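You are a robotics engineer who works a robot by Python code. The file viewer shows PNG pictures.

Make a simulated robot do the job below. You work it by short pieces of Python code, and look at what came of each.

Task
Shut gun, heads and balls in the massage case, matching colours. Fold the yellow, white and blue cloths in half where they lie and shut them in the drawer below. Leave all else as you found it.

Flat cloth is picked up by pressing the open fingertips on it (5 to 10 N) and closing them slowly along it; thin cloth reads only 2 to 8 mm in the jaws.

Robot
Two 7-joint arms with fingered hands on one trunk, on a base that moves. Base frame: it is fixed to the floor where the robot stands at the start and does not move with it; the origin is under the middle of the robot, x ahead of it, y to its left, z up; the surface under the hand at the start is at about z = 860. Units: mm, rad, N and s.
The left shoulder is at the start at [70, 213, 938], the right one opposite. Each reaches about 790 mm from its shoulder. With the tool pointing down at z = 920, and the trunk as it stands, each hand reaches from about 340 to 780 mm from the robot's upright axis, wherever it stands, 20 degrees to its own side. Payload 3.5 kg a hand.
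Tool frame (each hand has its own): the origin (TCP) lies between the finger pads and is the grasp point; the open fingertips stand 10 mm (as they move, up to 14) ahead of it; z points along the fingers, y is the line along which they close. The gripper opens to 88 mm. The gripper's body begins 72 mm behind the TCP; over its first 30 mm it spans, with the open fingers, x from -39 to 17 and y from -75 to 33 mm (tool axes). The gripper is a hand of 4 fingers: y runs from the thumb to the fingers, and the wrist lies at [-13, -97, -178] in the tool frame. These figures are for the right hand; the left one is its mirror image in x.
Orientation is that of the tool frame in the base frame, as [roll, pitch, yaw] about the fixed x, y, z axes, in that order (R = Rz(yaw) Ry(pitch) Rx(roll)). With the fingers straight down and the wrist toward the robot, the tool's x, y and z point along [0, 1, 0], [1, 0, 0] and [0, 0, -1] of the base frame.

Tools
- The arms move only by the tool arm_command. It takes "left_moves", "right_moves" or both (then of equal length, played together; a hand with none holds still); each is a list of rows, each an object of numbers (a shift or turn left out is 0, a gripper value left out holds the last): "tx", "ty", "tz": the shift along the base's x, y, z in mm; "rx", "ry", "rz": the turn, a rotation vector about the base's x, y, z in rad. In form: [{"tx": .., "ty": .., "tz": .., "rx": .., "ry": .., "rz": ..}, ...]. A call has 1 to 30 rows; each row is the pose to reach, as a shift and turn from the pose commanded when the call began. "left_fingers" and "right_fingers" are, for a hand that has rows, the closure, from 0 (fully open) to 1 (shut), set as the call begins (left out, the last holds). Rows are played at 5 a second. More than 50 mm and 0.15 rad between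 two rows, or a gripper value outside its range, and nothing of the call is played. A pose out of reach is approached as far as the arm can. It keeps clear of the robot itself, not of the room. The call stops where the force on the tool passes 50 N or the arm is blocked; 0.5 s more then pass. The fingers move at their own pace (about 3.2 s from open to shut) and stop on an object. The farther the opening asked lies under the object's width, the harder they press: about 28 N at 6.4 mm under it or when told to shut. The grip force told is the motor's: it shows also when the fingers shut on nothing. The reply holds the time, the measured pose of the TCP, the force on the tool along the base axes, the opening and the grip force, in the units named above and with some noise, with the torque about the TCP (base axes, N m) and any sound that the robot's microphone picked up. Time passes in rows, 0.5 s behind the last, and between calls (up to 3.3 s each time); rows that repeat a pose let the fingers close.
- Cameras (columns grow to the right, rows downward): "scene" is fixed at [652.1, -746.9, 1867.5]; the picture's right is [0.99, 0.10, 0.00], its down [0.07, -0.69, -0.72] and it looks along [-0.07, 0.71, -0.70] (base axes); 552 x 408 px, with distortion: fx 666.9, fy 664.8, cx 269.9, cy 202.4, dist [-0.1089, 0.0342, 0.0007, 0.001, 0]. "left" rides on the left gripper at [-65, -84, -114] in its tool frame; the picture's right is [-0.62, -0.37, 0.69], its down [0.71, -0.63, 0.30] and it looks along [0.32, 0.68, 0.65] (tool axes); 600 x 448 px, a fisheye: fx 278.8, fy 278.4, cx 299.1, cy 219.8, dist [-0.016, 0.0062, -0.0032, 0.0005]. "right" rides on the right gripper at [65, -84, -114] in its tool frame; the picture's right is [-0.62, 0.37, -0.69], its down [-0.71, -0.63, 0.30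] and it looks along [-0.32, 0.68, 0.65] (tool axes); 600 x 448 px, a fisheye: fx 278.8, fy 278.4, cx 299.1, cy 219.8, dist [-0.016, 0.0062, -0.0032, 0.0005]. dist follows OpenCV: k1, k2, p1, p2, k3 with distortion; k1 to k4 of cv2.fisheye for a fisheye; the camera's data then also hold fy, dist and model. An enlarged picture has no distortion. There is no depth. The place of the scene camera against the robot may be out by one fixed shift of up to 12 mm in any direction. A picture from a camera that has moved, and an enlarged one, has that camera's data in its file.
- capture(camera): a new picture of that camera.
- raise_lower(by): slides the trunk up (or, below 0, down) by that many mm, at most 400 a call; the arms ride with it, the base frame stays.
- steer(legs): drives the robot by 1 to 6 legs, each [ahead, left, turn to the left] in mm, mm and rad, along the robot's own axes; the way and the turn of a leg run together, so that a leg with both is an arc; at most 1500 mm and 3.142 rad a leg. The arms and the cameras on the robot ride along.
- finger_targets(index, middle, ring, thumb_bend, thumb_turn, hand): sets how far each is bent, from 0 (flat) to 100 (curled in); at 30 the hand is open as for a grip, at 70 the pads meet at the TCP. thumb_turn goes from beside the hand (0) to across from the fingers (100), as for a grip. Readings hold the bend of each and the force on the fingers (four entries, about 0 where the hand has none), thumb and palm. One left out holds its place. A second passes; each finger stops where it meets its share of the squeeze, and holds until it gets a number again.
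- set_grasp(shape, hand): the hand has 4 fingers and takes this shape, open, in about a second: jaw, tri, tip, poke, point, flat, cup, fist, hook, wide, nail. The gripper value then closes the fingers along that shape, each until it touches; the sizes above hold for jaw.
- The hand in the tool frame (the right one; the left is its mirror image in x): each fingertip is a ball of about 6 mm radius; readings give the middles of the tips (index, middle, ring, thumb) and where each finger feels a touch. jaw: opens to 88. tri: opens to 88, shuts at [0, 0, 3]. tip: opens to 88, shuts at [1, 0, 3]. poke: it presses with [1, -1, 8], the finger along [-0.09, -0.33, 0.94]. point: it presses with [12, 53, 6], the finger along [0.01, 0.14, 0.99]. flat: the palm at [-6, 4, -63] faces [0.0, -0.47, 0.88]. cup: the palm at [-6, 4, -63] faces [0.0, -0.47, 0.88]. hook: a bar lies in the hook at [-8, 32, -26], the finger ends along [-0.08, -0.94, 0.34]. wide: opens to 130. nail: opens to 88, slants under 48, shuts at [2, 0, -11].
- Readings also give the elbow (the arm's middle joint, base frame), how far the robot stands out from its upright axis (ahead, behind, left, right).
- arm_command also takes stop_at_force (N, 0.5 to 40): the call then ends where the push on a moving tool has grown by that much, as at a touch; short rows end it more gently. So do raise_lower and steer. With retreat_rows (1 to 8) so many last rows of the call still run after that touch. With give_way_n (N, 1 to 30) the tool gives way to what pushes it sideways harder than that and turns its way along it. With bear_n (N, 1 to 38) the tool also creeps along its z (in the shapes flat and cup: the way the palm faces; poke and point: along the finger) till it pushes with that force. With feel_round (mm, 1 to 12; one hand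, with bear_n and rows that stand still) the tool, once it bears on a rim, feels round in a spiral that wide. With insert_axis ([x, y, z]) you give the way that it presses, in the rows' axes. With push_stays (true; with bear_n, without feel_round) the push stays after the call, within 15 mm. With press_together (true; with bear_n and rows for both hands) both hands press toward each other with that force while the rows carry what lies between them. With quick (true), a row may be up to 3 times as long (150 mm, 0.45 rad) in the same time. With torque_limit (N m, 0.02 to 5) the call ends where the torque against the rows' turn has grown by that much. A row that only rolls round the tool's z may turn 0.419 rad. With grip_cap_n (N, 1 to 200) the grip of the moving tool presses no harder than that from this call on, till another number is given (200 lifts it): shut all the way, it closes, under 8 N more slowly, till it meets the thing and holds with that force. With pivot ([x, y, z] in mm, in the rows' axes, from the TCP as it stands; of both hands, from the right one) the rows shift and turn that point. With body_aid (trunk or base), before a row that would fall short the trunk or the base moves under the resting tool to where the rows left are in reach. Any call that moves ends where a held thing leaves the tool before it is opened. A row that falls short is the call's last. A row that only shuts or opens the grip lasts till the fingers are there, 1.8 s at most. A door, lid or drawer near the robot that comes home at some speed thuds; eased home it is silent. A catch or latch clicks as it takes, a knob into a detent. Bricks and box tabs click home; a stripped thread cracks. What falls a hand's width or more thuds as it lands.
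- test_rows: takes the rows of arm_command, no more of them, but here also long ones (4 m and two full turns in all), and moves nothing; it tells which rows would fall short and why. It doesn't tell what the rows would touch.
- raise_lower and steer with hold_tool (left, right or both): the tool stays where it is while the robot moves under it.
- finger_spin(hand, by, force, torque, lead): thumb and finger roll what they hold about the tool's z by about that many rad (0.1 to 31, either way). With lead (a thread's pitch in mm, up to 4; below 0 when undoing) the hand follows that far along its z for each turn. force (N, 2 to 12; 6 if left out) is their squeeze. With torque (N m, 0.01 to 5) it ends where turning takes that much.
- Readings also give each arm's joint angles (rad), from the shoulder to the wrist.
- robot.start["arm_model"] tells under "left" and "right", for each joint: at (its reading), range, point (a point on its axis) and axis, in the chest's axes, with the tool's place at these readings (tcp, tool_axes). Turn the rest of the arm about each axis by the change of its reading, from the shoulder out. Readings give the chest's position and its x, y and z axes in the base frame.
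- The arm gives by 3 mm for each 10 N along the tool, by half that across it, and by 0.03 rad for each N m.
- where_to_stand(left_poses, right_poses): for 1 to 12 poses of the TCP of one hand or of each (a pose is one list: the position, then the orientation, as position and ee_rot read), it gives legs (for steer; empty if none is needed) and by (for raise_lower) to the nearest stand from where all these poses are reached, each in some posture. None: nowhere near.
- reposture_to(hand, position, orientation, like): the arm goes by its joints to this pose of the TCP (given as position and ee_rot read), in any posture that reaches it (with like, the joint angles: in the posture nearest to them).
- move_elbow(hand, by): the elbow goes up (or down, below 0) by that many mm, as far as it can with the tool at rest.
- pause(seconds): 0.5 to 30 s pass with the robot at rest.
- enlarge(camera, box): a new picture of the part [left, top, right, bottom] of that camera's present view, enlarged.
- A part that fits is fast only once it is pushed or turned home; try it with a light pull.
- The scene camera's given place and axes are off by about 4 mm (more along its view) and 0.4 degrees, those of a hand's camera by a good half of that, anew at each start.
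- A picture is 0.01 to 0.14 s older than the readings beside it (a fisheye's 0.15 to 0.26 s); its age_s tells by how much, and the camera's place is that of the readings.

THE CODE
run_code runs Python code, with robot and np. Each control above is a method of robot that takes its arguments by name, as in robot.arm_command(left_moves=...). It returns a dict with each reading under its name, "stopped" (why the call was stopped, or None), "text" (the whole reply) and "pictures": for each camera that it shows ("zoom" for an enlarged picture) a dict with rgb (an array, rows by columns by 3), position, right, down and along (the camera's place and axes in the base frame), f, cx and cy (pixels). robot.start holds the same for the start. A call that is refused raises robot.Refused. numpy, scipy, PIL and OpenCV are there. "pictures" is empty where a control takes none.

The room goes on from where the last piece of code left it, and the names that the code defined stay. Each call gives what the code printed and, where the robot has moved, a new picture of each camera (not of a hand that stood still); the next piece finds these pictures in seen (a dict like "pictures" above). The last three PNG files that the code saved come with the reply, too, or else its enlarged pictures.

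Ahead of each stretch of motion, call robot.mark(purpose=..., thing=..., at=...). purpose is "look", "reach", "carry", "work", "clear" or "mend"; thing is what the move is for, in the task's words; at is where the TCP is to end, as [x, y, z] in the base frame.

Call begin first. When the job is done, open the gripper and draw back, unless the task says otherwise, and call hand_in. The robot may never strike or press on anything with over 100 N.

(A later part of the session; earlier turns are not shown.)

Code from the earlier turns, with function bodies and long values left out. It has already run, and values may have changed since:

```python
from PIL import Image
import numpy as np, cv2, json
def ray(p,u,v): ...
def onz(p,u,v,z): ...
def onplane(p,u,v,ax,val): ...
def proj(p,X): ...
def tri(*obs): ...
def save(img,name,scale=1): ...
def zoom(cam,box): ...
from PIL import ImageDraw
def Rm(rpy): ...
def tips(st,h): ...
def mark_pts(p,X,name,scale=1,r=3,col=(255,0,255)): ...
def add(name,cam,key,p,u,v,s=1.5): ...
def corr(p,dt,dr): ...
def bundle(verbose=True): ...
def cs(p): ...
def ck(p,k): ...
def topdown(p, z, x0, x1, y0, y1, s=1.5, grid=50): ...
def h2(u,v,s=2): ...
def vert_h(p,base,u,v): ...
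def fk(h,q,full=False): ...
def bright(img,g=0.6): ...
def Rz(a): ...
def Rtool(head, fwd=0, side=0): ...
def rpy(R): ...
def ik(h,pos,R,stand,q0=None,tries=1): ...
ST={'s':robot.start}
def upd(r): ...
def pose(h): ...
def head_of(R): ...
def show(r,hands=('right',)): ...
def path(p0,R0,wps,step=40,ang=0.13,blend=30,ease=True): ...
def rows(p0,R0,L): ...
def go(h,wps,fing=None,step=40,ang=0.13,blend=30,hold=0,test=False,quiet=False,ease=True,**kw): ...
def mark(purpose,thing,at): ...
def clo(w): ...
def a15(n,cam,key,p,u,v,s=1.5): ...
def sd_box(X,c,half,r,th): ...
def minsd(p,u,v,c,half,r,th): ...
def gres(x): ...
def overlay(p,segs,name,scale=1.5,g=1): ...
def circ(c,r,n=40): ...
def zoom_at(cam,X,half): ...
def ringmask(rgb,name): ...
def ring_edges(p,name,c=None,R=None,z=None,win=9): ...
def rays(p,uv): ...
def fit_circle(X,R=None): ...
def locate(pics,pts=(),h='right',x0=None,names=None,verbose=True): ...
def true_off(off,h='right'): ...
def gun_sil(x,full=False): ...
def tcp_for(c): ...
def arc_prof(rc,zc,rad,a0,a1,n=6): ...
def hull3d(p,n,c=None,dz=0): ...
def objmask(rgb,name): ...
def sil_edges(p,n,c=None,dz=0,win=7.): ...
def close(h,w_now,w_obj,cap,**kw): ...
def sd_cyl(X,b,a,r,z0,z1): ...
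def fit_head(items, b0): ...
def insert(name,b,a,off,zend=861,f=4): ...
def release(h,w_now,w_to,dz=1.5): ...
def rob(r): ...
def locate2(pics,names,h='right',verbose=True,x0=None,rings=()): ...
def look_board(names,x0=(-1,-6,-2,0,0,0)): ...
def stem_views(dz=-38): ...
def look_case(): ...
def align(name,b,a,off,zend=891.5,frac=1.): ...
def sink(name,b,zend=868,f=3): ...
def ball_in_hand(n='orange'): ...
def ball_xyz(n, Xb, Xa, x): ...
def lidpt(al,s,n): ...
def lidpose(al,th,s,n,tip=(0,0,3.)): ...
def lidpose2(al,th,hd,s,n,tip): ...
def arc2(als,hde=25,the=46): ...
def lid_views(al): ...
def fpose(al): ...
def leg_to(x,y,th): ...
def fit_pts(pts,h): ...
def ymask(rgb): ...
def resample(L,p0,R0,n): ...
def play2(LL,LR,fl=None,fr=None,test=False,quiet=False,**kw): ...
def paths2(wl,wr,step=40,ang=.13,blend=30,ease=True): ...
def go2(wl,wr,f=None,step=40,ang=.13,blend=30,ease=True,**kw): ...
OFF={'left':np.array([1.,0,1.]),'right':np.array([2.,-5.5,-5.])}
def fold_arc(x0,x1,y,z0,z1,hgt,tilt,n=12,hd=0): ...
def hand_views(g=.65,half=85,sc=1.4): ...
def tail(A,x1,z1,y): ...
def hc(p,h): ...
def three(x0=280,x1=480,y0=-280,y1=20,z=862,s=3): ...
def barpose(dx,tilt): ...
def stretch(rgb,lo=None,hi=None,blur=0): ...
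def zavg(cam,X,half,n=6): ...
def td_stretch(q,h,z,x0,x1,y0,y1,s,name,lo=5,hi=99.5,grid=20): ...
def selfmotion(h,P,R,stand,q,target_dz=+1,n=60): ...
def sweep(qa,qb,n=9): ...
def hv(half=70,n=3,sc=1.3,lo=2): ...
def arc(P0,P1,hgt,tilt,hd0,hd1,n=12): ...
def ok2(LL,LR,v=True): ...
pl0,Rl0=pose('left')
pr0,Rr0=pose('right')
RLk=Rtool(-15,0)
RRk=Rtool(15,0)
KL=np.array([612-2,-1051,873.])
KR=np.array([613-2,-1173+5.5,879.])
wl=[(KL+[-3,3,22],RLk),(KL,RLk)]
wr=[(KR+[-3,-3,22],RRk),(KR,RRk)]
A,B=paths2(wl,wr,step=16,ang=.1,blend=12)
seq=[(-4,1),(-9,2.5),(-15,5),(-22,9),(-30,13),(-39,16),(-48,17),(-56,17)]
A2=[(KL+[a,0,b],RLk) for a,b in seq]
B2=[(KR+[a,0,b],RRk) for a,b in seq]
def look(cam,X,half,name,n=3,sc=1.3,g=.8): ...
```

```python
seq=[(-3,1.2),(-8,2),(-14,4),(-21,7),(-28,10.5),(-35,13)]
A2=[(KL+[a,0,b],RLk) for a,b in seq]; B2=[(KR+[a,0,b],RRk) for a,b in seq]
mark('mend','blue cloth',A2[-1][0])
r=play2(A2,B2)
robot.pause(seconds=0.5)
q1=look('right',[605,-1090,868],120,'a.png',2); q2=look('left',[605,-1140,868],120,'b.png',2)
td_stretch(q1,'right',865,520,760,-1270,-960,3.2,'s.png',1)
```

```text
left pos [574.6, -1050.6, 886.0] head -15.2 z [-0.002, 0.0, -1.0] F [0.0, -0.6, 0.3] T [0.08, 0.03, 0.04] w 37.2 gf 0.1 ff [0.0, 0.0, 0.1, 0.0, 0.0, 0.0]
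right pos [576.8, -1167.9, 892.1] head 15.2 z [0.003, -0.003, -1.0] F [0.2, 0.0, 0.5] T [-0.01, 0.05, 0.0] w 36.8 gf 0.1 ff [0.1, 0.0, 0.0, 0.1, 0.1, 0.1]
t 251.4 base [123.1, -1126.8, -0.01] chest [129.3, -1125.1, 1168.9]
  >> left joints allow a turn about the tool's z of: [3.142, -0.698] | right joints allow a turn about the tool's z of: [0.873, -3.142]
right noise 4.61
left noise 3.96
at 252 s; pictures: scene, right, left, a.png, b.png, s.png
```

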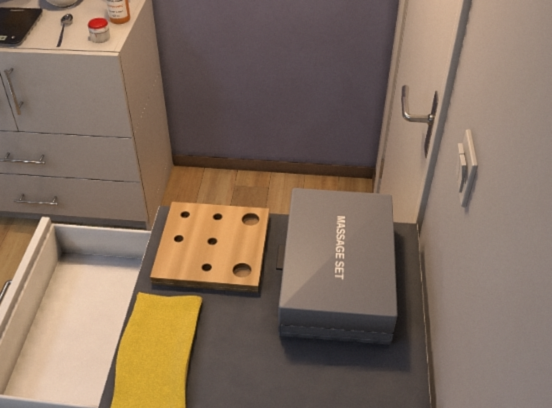

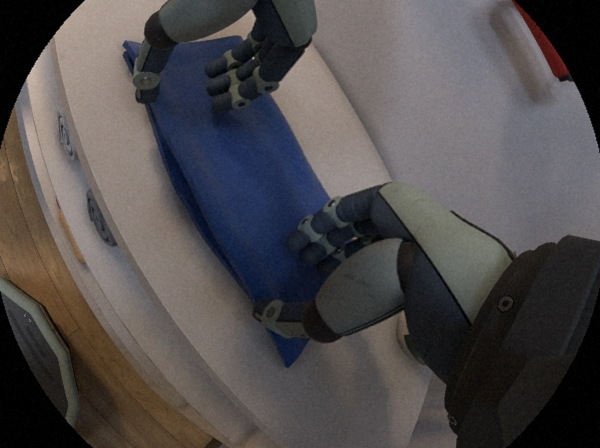

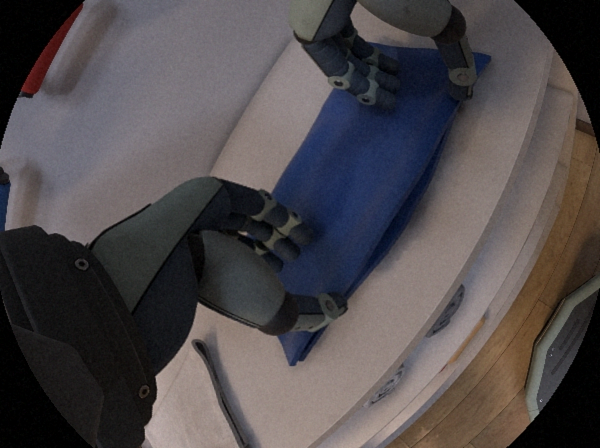

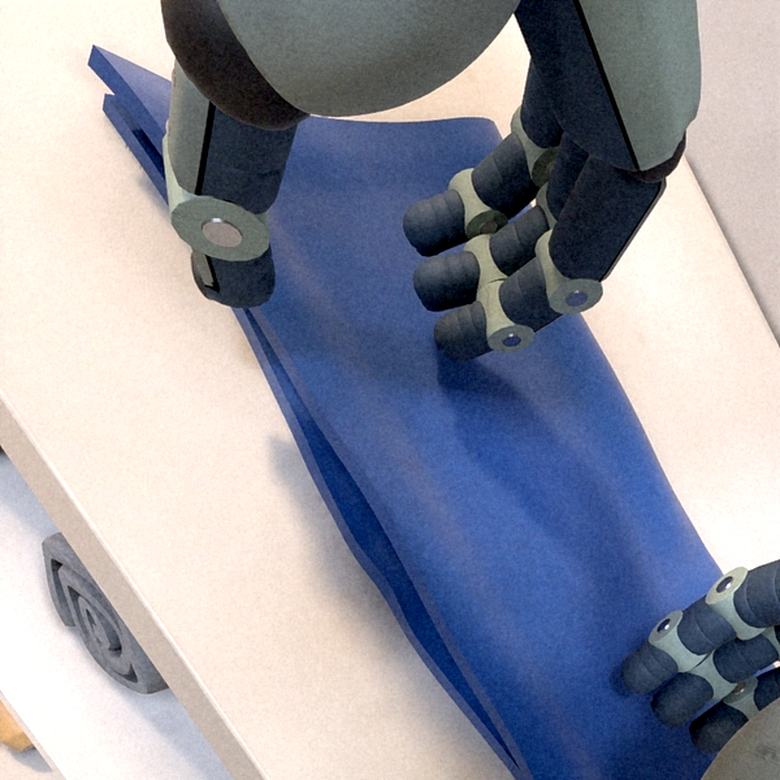

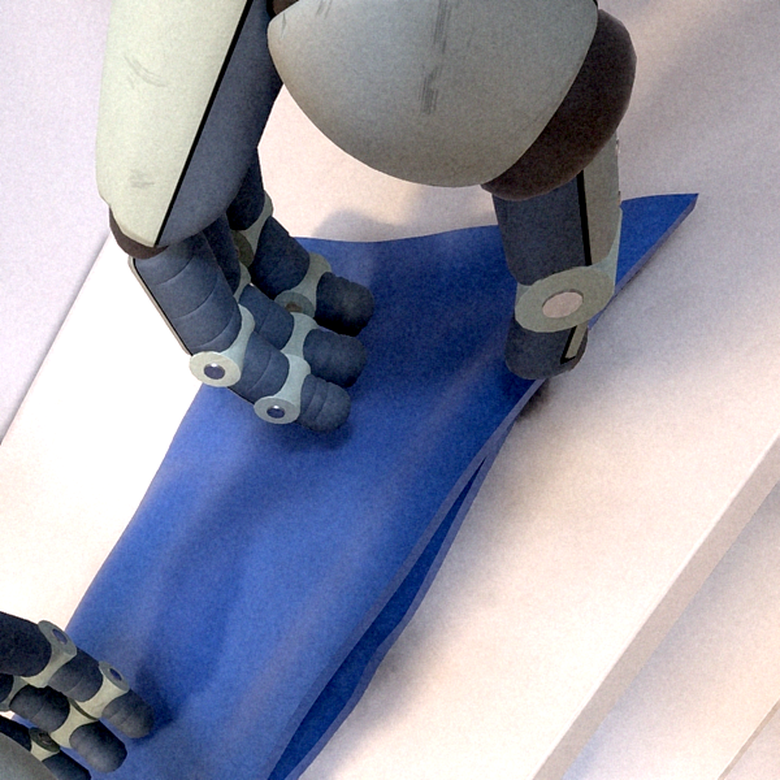

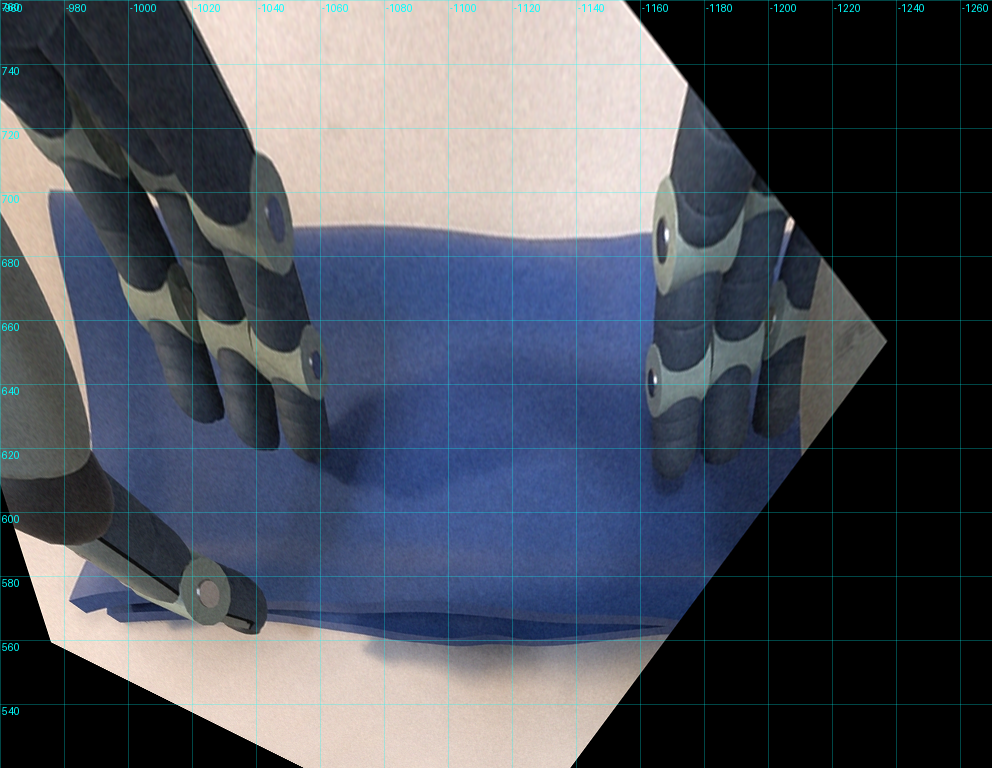

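```python
Rc=Rtool(0,-11)
TL=np.array([673,-1028,891.])-OFF['left']; TR=np.array([675,-1193,890.])-OFF['right']
wl=[(np.array([620,-1038,906.]),Rtool(-7,-4)),(TL,Rc)]; wr=[(np.array([622,-1178,912.]),Rtool(7,-4)),(TR,Rc)]
A,B=paths2(wl,wr,step=24,ang=.1,blend=30)
if ok2(A,B):
    mark('reach','blue cloth',TL)
    r=play2(A,B,clo(23),clo(23))
    robot.pause(seconds=0.5)
    fa=zavg('left',np.array([680,-1030,865]),85,2); fb=zavg('right',np.array([680,-1190,865]),85,2)
    td_stretch(fa,'left',865,620,730,-1090,-970,7,'a.png',2,grid=10); td_stretch(fb,'right',865,620,730,-1250,-1130,7,'b.png',2,grid=10)
    print(tips(ST['s'],'left').round(1)+OFF['left']); print(tips(ST['s'],'right').round(1)+OFF['right']); print(fa['position'],fb['position'])
```

```text
left pos [670.3, -1028.3, 888.4] head 0.0 z [-0.196, -0.0, -0.981] F [0.1, -0.3, 0.4] T [0.05, 0.04, 0.01] w 24.0 gf 0.0 ff [0.0, 0.0, 0.0, 0.0, 0.1, 0.0]
right pos [672.3, -1187.0, 894.6] head 0.4 z [-0.194, -0.0, -0.981] F [-0.2, -0.6, 0.5] T [0.08, -0.01, 0.01] w 20.4 gf 0.0 ff [0.0, 0.0, 0.0, 0.0, 0.1, 0.0]
t 253.8 base [123.1, -1126.8, -0.01] chest [130.3, -1125.3, 1168.2]
  >> left joints allow a turn about the tool's z of: [2.269, -0.698] | right joints allow a turn about the tool's z of: [0.873, -2.094]
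left noise 3.75
right noise 3.65
[[  689.6 -1033.5   885.4]
 [  687.6 -1019.    884.8]
 [  690.2 -1005.4   887.2]
 [  654.3 -1029.5   892.8]]
[[  690.4 -1187.8   883.5]
 [  689.7 -1201.3   883.2]
 [  691.7 -1215.5   885.1]
 [  655.7 -1192.6   890.6]]
[  612.  -1093.6  1015.6] [  611.8 -1121.1  1022.7]
at 254 s; pictures: scene, right, left, a.png, b.png
```

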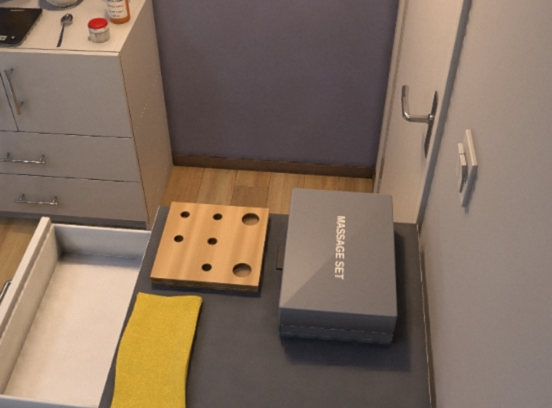

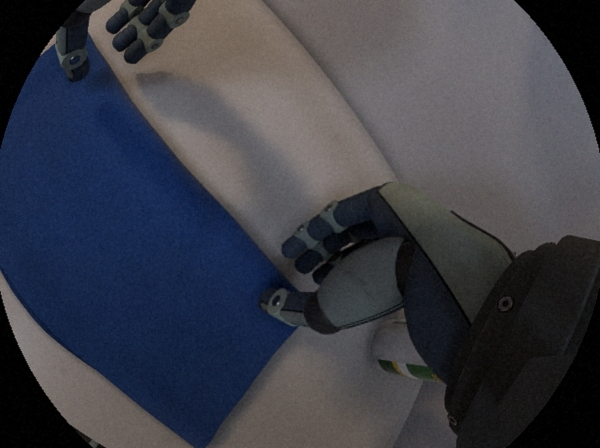

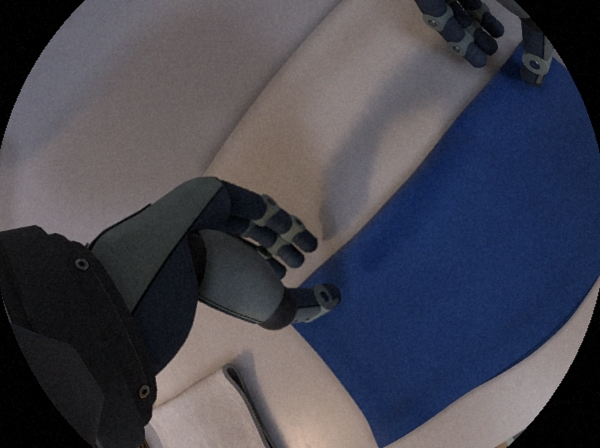

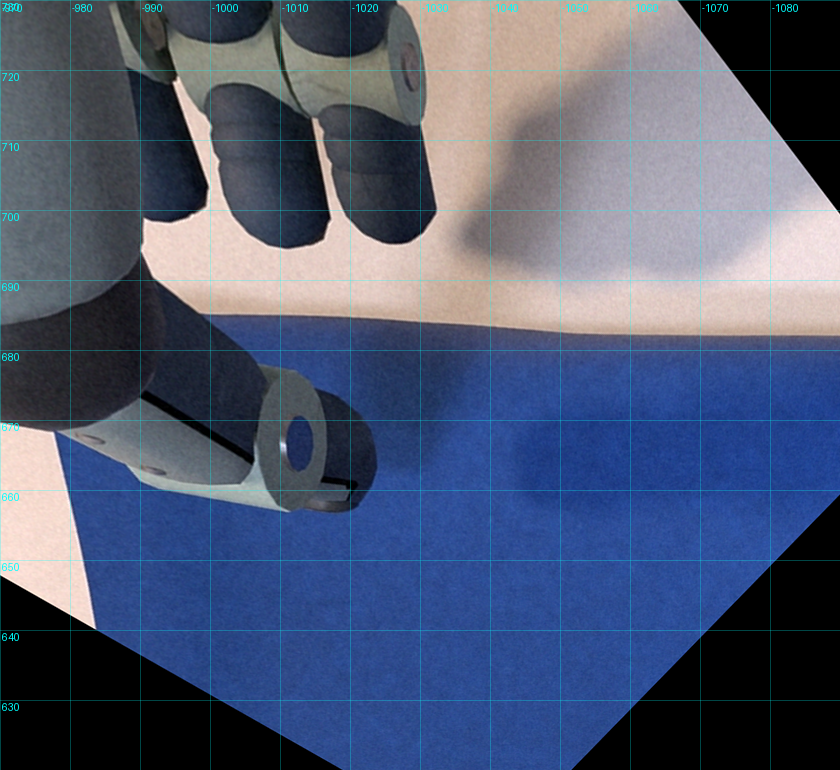

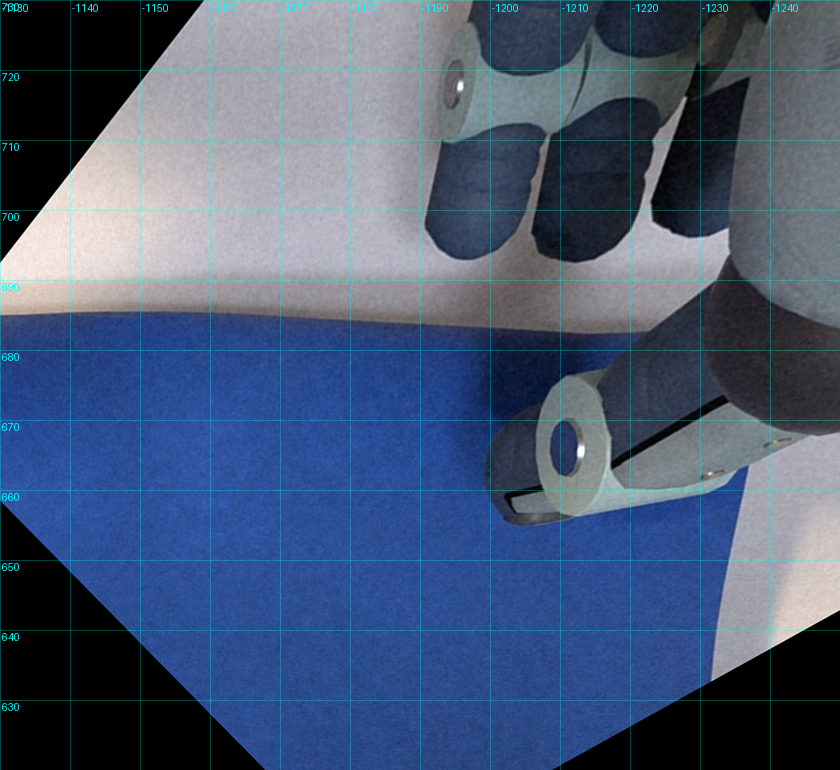

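```python
mark('reach','blue cloth',[662,-1028,869])
zs=[-5,-9,-10,-10,-10,-10]
r=upd(robot.arm_command(left_moves=[dict(tx=4,tz=z) for z in zs],right_moves=[dict(tx=2,tz=z) for z in zs],bear_n=6)); show(r,('left','right'))
print(tips(ST['s'],'left').round(1)+OFF['left']); print(tips(ST['s'],'right').round(1)+OFF['right'])
q1=look('right',[675,-1028,866],45,'a.png',2); q2=look('left',[675,-1192,866],45,'b.png',2)
```

```text
left pos [673.5, -1028.0, 868.8] head 0.1 z [-0.187, -0.002, -0.982] F [1.5, 1.2, 7.0] T [0.04, -0.09, 0.07] w 23.6 gf 0.0 ff [6.2, 0.1, 0.0, 0.1, 0.1, 0.0]
right pos [672.6, -1186.7, 874.6] head 0.3 z [-0.187, 0.001, -0.982] F [1.2, -1.9, 4.9] T [0.12, -0.03, 0.0] w 24.0 gf 0.0 ff [3.9, 0.0, 0.1, 0.0, 0.0, 0.0]
t 256.0 base [123.1, -1126.8, -0.01] chest [129.3, -1124.9, 1168.4]
  >> left joints allow a turn about the tool's z of: [2.094, -0.698] | right joints allow a turn about the tool's z of: [0.698, -2.094]
[[  691.6 -1032.9   865.4]
 [  690.8 -1018.7   865.3]
 [  693.4 -1005.1   867.7]
 [  657.5 -1029.2   873. ]]
[[  690.7 -1186.9   863.8]
 [  690.  -1201.    863.3]
 [  692.  -1215.2   865.2]
 [  656.4 -1192.2   870.8]]
right noise 3.81
left noise 3.68
at 256 s; pictures: scene, right, left, a.png, b.png
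```

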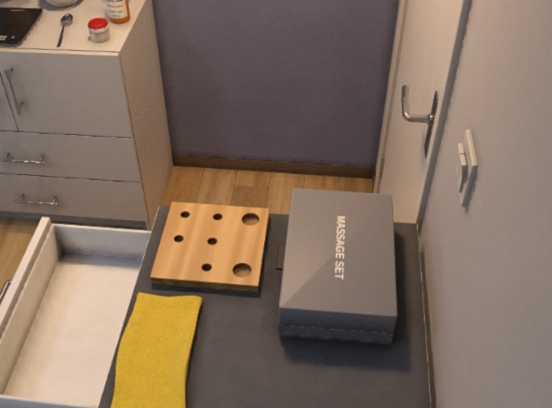

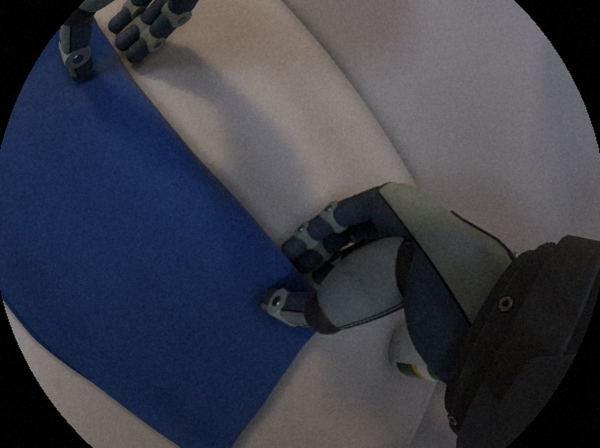

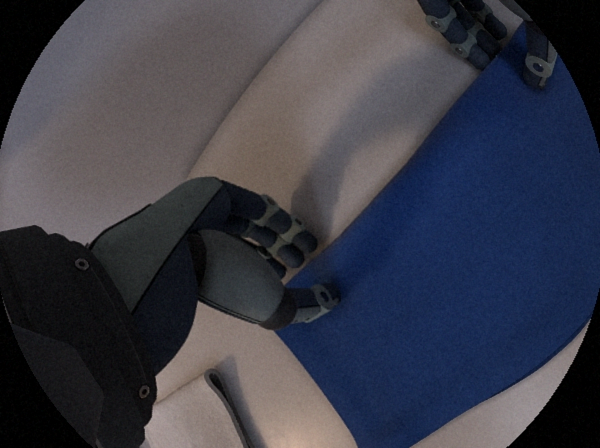

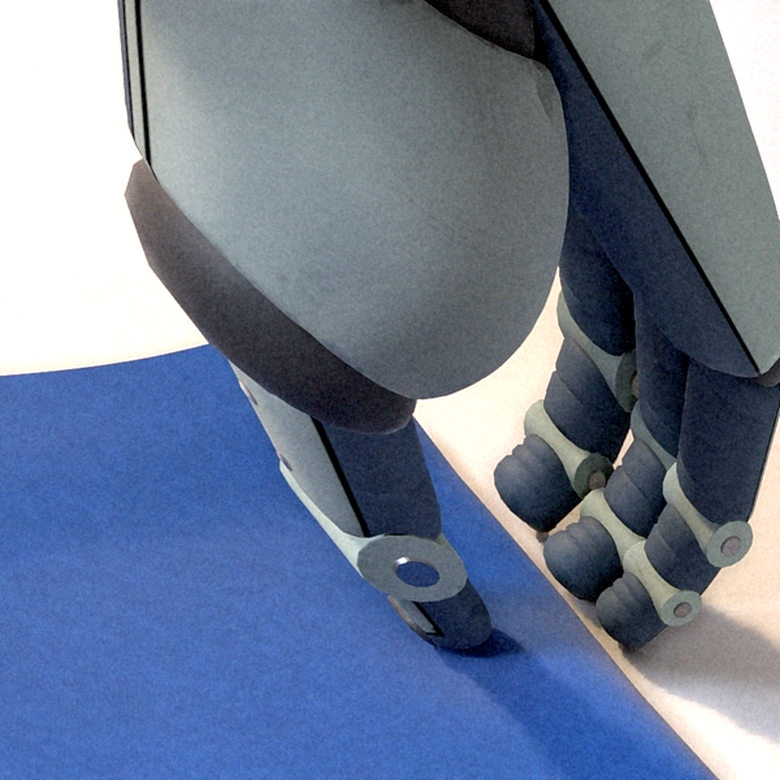

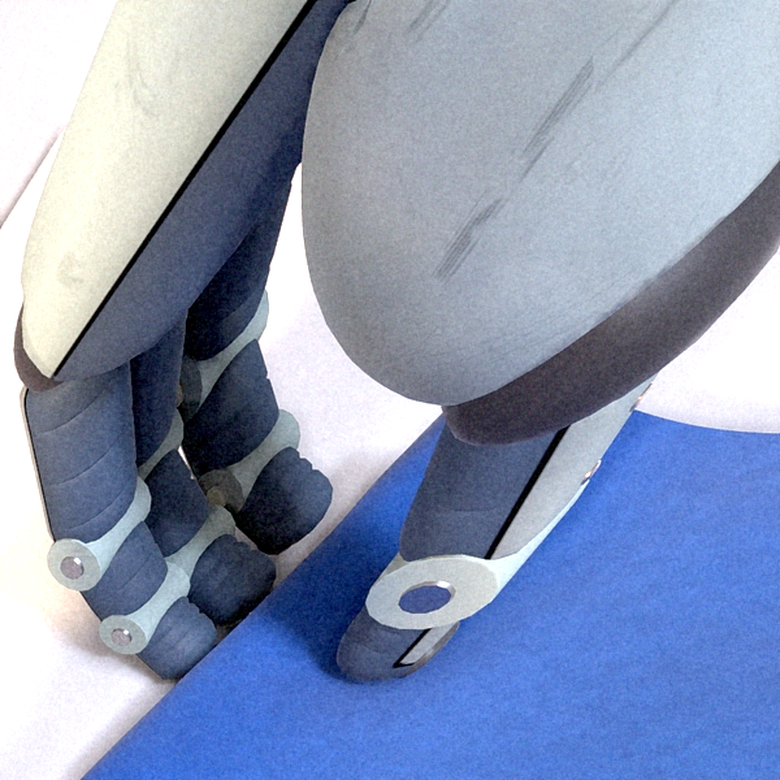

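```python
ds=[2.6,5.2,7.8,10.2,11,11]
mv=[dict(tx=-a) for a in ds]
r=upd(robot.arm_command(left_moves=mv,right_moves=mv,left_fingers=1.0,right_fingers=1.0,bear_n=6)); show(r,('left','right'))
print(tips(ST['s'],'left').round(1)+OFF['left']); print(tips(ST['s'],'right').round(1)+OFF['right'])
q1=look('right',[665,-1028,866],55,'a.png',2); q2=look('left',[665,-1192,866],55,'b.png',2)
```

```text
left pos [661.3, -1028.8, 868.8] head -0.1 z [-0.191, -0.002, -0.982] F [-0.4, -1.0, 5.6] T [0.03, 0.11, 0.02] w 0.0 gf 27.4 ff [0.1, 0.0, 0.1, 0.0, 0.0, 0.0]
right pos [660.3, -1185.8, 873.8] head 0.4 z [-0.191, 0.002, -0.982] F [-0.5, 0.2, 4.7] T [0.09, 0.04, 0.04] w 0.0 gf 28.0 ff [0.0, 0.0, 0.1, 0.0, 0.0, 0.0]
t 257.7 base [123.0, -1126.8, -0.01] chest [128.5, -1125.0, 1168.2]
  >> left joints allow a turn about the tool's z of: [2.269, -0.873] | right joints allow a turn about the tool's z of: [0.873, -2.269]
[[  665.8 -1034.3   867.5]
 [  665.3 -1018.7   867. ]
 [  661.7 -1004.2   871.5]
 [  652.8 -1027.9   869.7]]
[[  665.7 -1185.8   863.9]
 [  665.3 -1200.7   864.5]
 [  661.6 -1213.6   867.8]
 [  651.8 -1190.9   868. ]]
right noise 4.14
left noise 3.76
at 258 s; pictures: scene, right, left, a.png, b.png
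```

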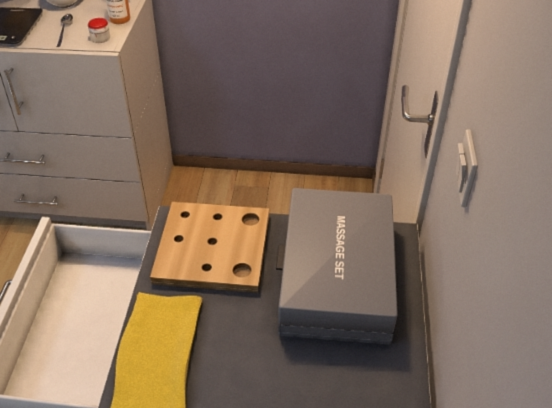

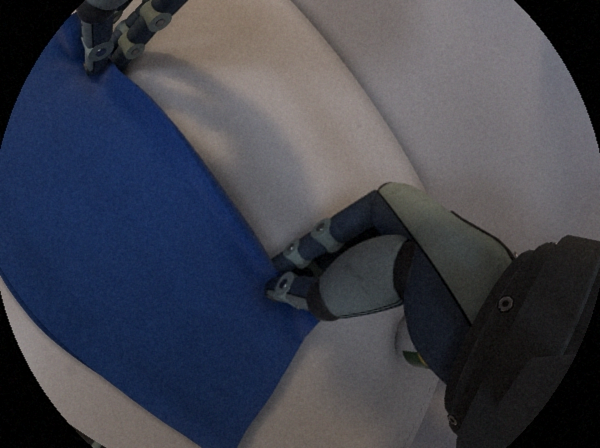

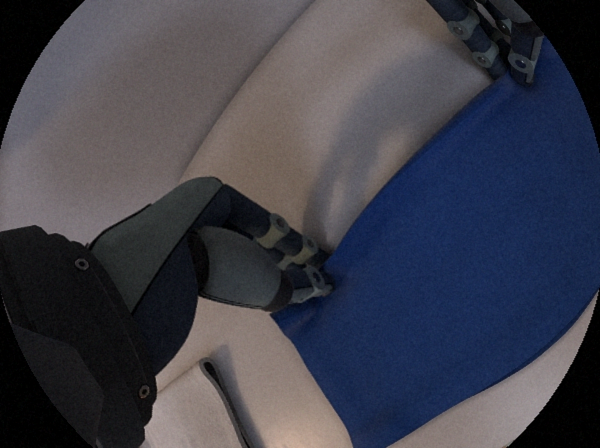

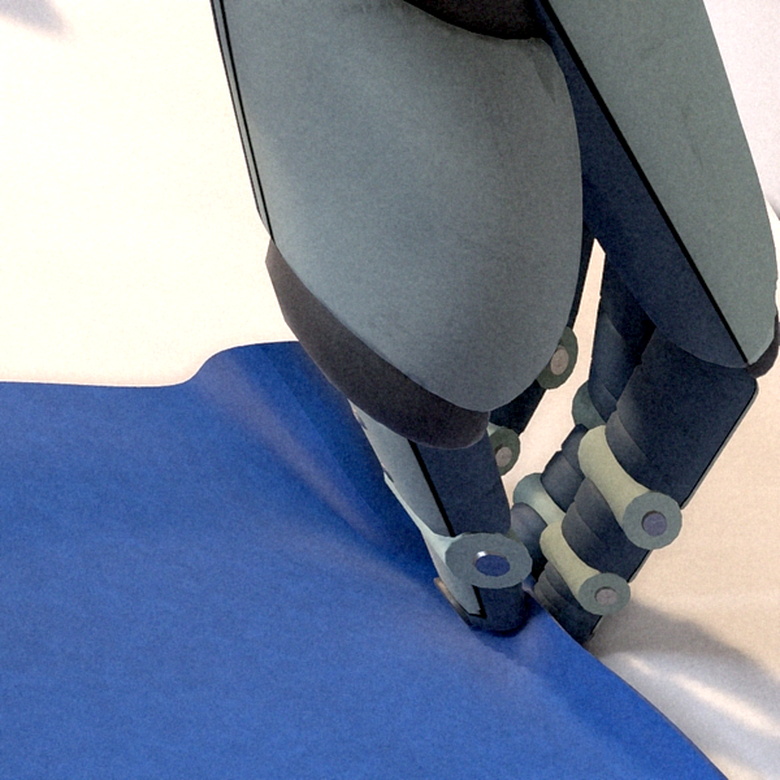

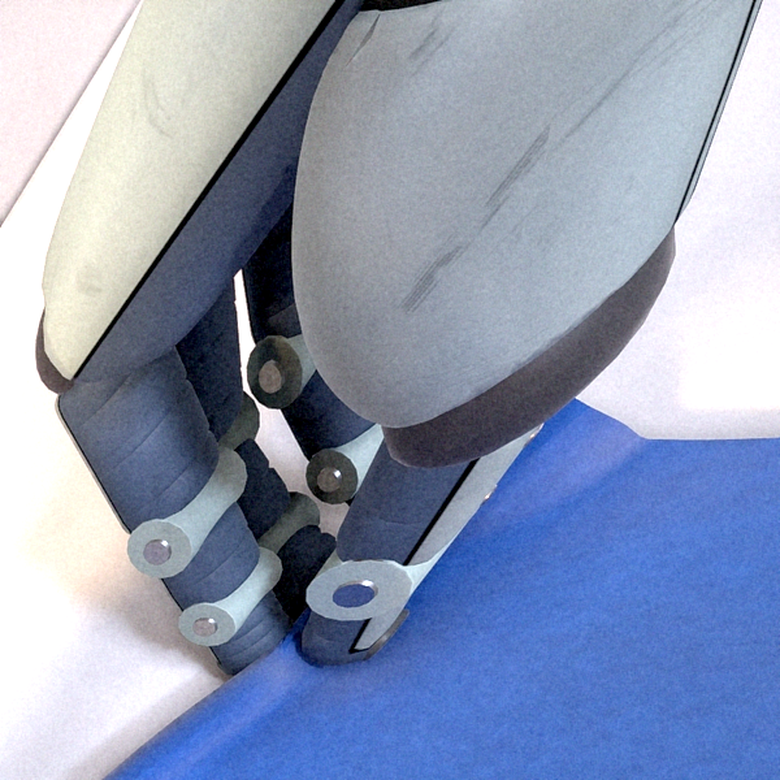

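```python
pl0,Rl0=pose('left'); pr0,Rr0=pose('right')
seq=[(-2,6),(-8,17),(-20,33),(-36,52)]
seq2=[(-52,72),(-66,93),(-77,114),(-84,134),(-86,150),(-86,158)]
mk=lambda p,R,sq:[(p+[a,0,b],R) for a,b in sq]
if ok2(mk(pl0,Rl0,seq+seq2),mk(pr0,Rr0,seq+seq2)):
    mark('carry','blue cloth',pl0+[-86,0,158])
    r=play2(mk(pl0,Rl0,seq),mk(pr0,Rr0,seq))
    o=hv(140,2)
```

```text
left pos [624.9, -1028.1, 918.8] head 0.0 z [-0.192, -0.0, -0.981] F [0.0, -0.8, 0.2] T [0.06, 0.01, 0.03] w 0.0 gf 27.9 ff [0.0, 0.0, 0.0, 0.0, 0.0, 0.2]
right pos [624.2, -1186.8, 924.4] head -0.0 z [-0.194, 0.001, -0.981] F [-0.2, -0.3, 0.4] T [0.11, -0.02, 0.04] w 0.0 gf 28.0 ff [0.1, 0.1, 0.1, 0.0, 0.0, 0.0]
t 259.9 base [123.1, -1126.8, -0.01] chest [129.7, -1125.2, 1168.1]
  >> left joints allow a turn about the tool's z of: [4.363, -0.873] | right joints allow a turn about the tool's z of: [0.873, -2.967]
left noise 4.36
right noise 4.37
at 260 s; pictures: scene, right, left, a.png, b.png
```

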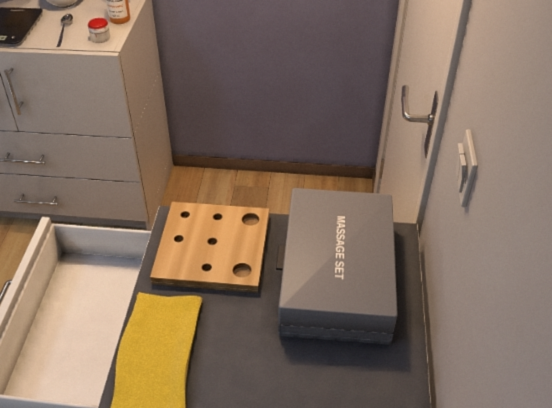

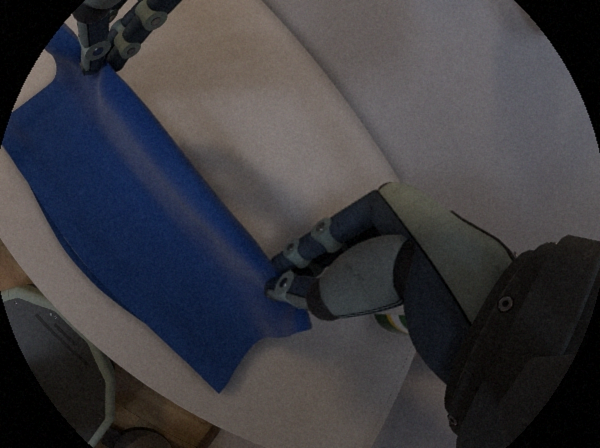

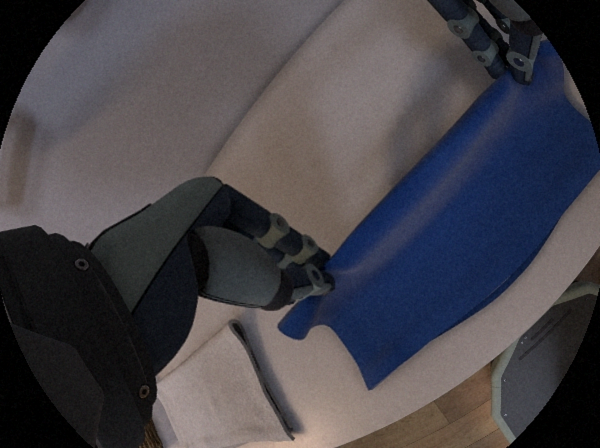

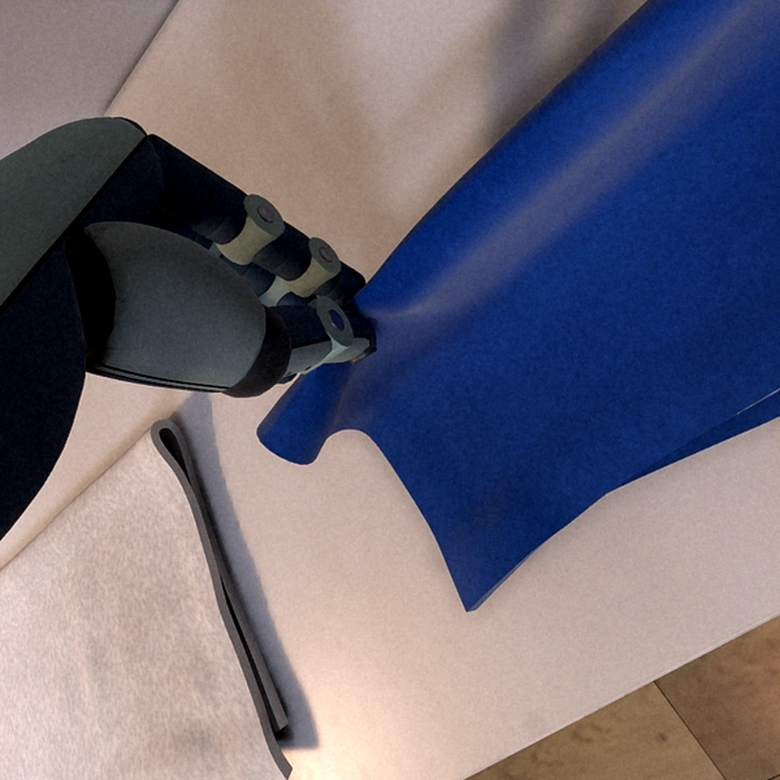

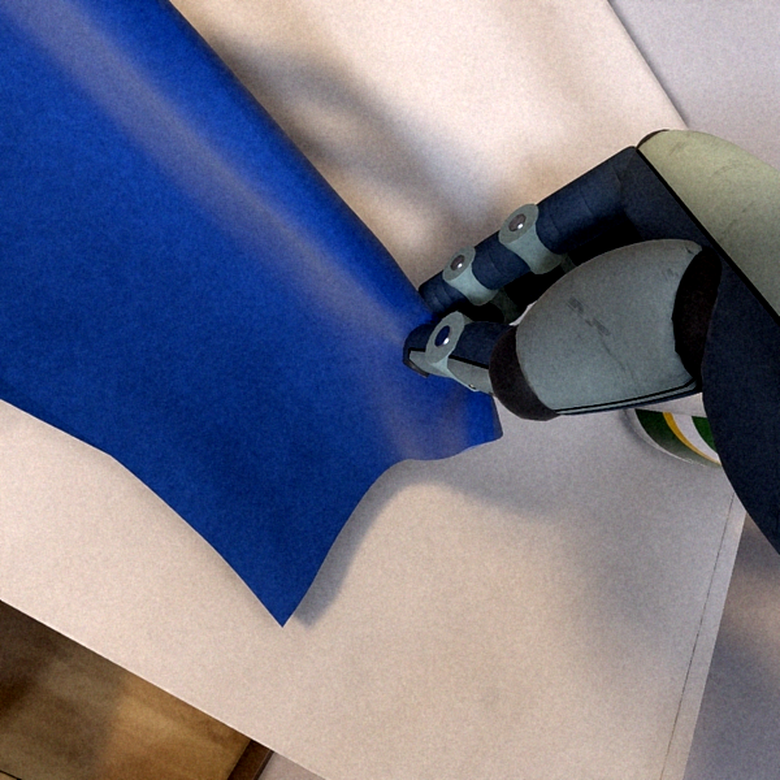

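```python
r=play2(mk(pl0,Rl0,seq2),mk(pr0,Rr0,seq2))
robot.pause(seconds=0.5)
q1=look('right',[570,-1110,950],130,'a.png',2); q2=look('left',[570,-1110,950],130,'b.png',2)
def front_view(q,h,x,y0,y1,z0,z1,s=3,name='f.png',grid=20):
    q=hc(q,h); H=int((z1-z0)*s); W=int((y1-y0)*s); rr,cc=np.mgrid[0:H,0:W]
    X=np.stack([np.full(H*W,x),y1-cc.ravel()/s,z1-rr.ravel()/s],1); uv=proj(q,X).astype(np.float32)
    x_=np.array(q['rgb'],np.float32); a,b=np.percentile(x_,1),np.percentile(x_,90); im=(np.clip((x_-a)/(b-a),0,1)**.7*255).astype(np.uint8)
    im=Image.fromarray(cv2.remap(im,uv[:,0].reshape(H,W),uv[:,1].reshape(H,W),cv2.INTER_CUBIC)); d=ImageDraw.Draw(im,'RGBA')
    for z in range(int(np.ceil(z0/grid)*grid),int(z1)+1,grid): d.line([0,(z1-z)*s,W,(z1-z)*s],fill=(0,255,255,70)); d.text((2,(z1-z)*s+1),str(z),fill=(255,0,255,255))
    for y in range(int(np.ceil(y0/grid)*grid),int(y1)+1,grid): d.line([(y1-y)*s,0,(y1-y)*s,H],fill=(0,255,255,70)); d.text(((y1-y)*s+2,2),str(y),fill=(255,0,255,255))
    im.save(name)
```

```text
left pos [575.7, -1028.9, 1026.8] head -0.4 z [-0.192, -0.001, -0.981] F [0.0, -0.6, 0.1] T [0.06, 0.01, 0.04] w 0.0 gf 27.9 ff [0.0, 0.0, 0.0, 0.1, 0.1, 0.0]
right pos [574.6, -1186.2, 1031.5] head 0.5 z [-0.19, 0.002, -0.982] F [-0.3, -0.6, 0.5] T [0.1, -0.04, 0.03] w 0.0 gf 27.6 ff [0.0, 0.0, 0.0, 0.0, 0.0, 0.0]
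t 262.1 base [123.1, -1126.8, -0.01] chest [129.4, -1125.2, 1168.2]
  >> left joints allow a turn about the tool's z of: [3.84, -0.873] | right joints allow a turn about the tool's z of: [0.873, -4.189]
right noise 4.61
left noise 3.9
at 266 s; pictures: scene, right, left, a.png, b.png
```

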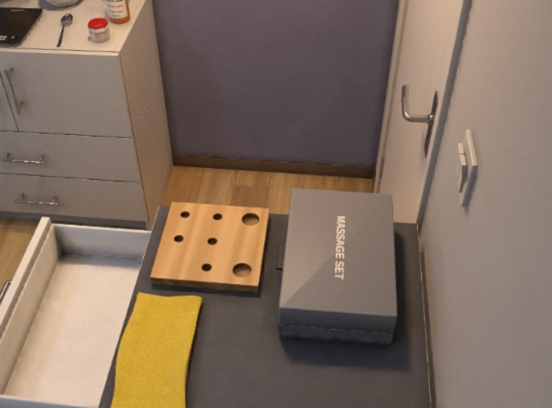

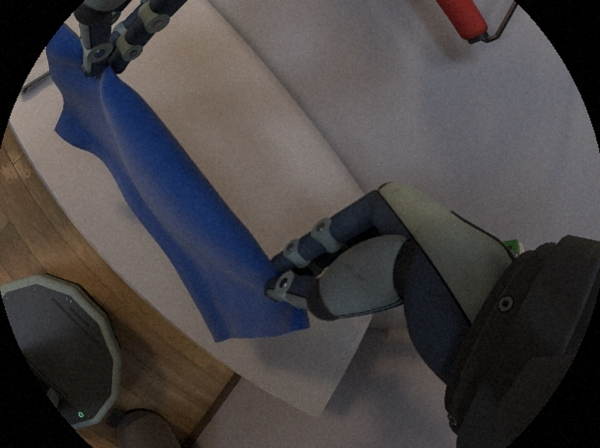

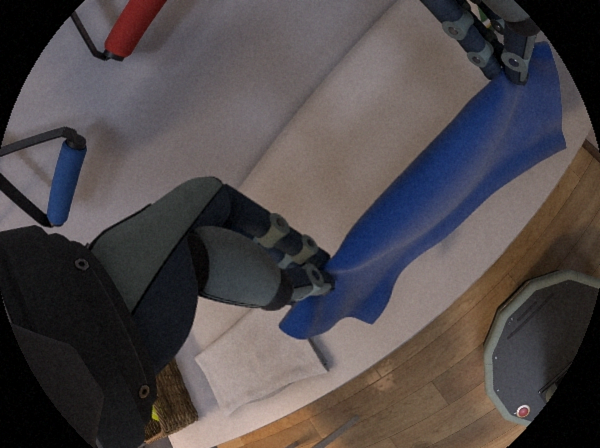

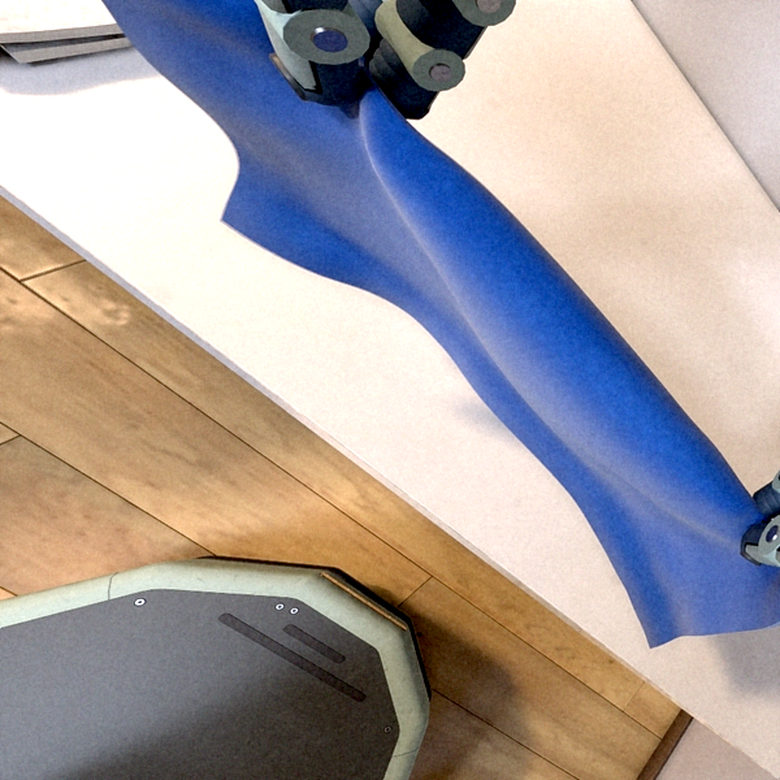

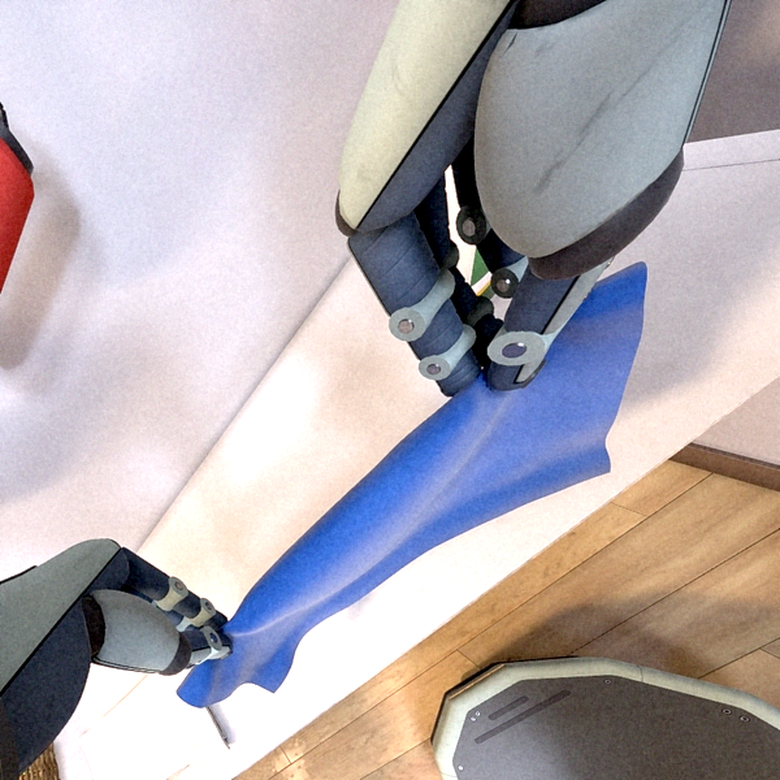

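```python
mark('carry','blue cloth',[198,-10,1027])
r=upd(robot.steer(legs=[leg_to(-258,-110,0)])); show(r,('left','right'))
robot.pause(seconds=0.5)
P=(pose('left')[0]+pose('right')[0])/2
zs_=cs(zoom_at('scene',P+[0,0,-90],100)); save(bright(zs_['rgb'],.75),'s.png',1.5)
```

```text
left pos [186.6, -16.4, 1026.0] head 0.2 z [-0.192, -0.003, -0.981] F [0.0, -0.6, 0.1] T [0.08, 0.02, 0.03] w 0.0 gf 27.5 ff [0.0, 0.1, 0.0, 0.0, 0.0, 0.0]
right pos [187.8, -173.5, 1030.8] head 1.1 z [-0.191, -0.001, -0.982] F [-0.3, -0.4, 0.4] T [0.07, -0.03, 0.03] w 0.0 gf 28.2 ff [0.1, 0.1, 0.0, 0.1, 0.0, 0.0]
t 272.9 base [-263.6, -117.2, 0.007] chest [-258.8, -117.8, 1168.1]
at 275 s; pictures: scene, right, left, s.png
```

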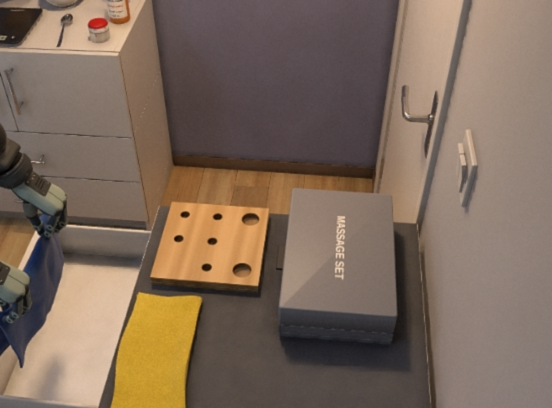

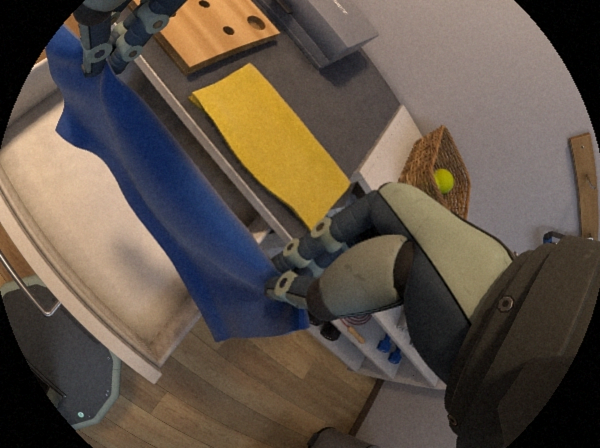

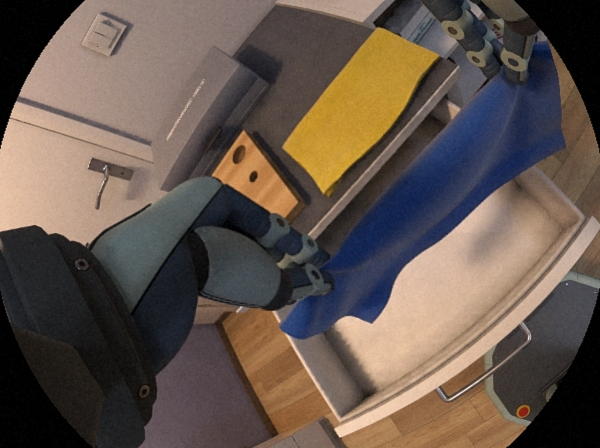

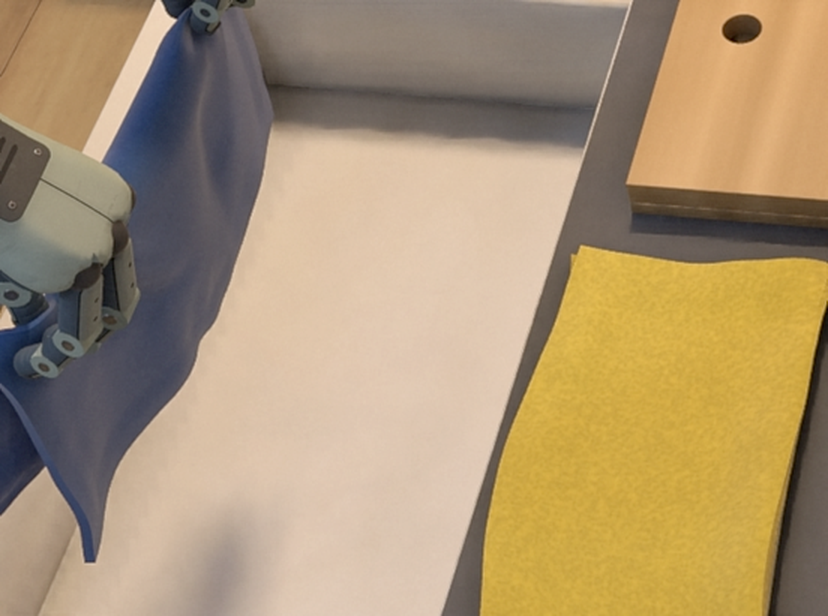

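```python
pl=hc(robot.capture(camera='left')['pictures']['left'],'left'); pr=hc(robot.capture(camera='right')['pictures']['right'],'right'); psc=cs(robot.capture(camera='scene')['pictures']['scene'])
print('front R corner',tri((pl,566,147),(pr,217,340)),'front L corner',tri((pl,372,323),(pr,55,130)))
TRt=pose('right')[0]+OFF['right']; TLt=pose('left')[0]+OFF['left']
o,d=ray(zs_,*h2(92,562,1.5))
for t in np.arange(1080,1260,20): X=o+d*t; print(X.round(),np.linalg.norm(X-TRt).round())
zz=cs(zoom('scene',[0,190,150,400])); save(bright(zz['rgb'],.7),'s.png',2.0); print(zz['rgb'].shape)
za=zoom('left',[310,230,450,440]); zb=zoom('left',[470,130,600,300]); save(bright(za['rgb'],.8),'a.png',1.3); save(bright(zb['rgb'],.8),'b.png',1.3)
```

```text
front R corner (array([ 142. , -218.5,  913.8]), [1.6, 1.6]) front L corner (array([162.8,  25.6, 905.5]), [1.1, 1.1])
[ 226. -261.  990.] 96.0
[ 218. -252.  974.] 94.0
[ 210. -243.  958.] 95.0
[ 202. -234.  942.] 101.0
[ 194. -225.  926.] 110.0
[ 186. -216.  910.] 122.0
[ 179. -207.  894.] 135.0
[ 171. -198.  878.] 150.0
[ 163. -188.  862.] 166.0
(411, 552, 3)
at 280 s; pictures: s.png, a.png, b.png
```

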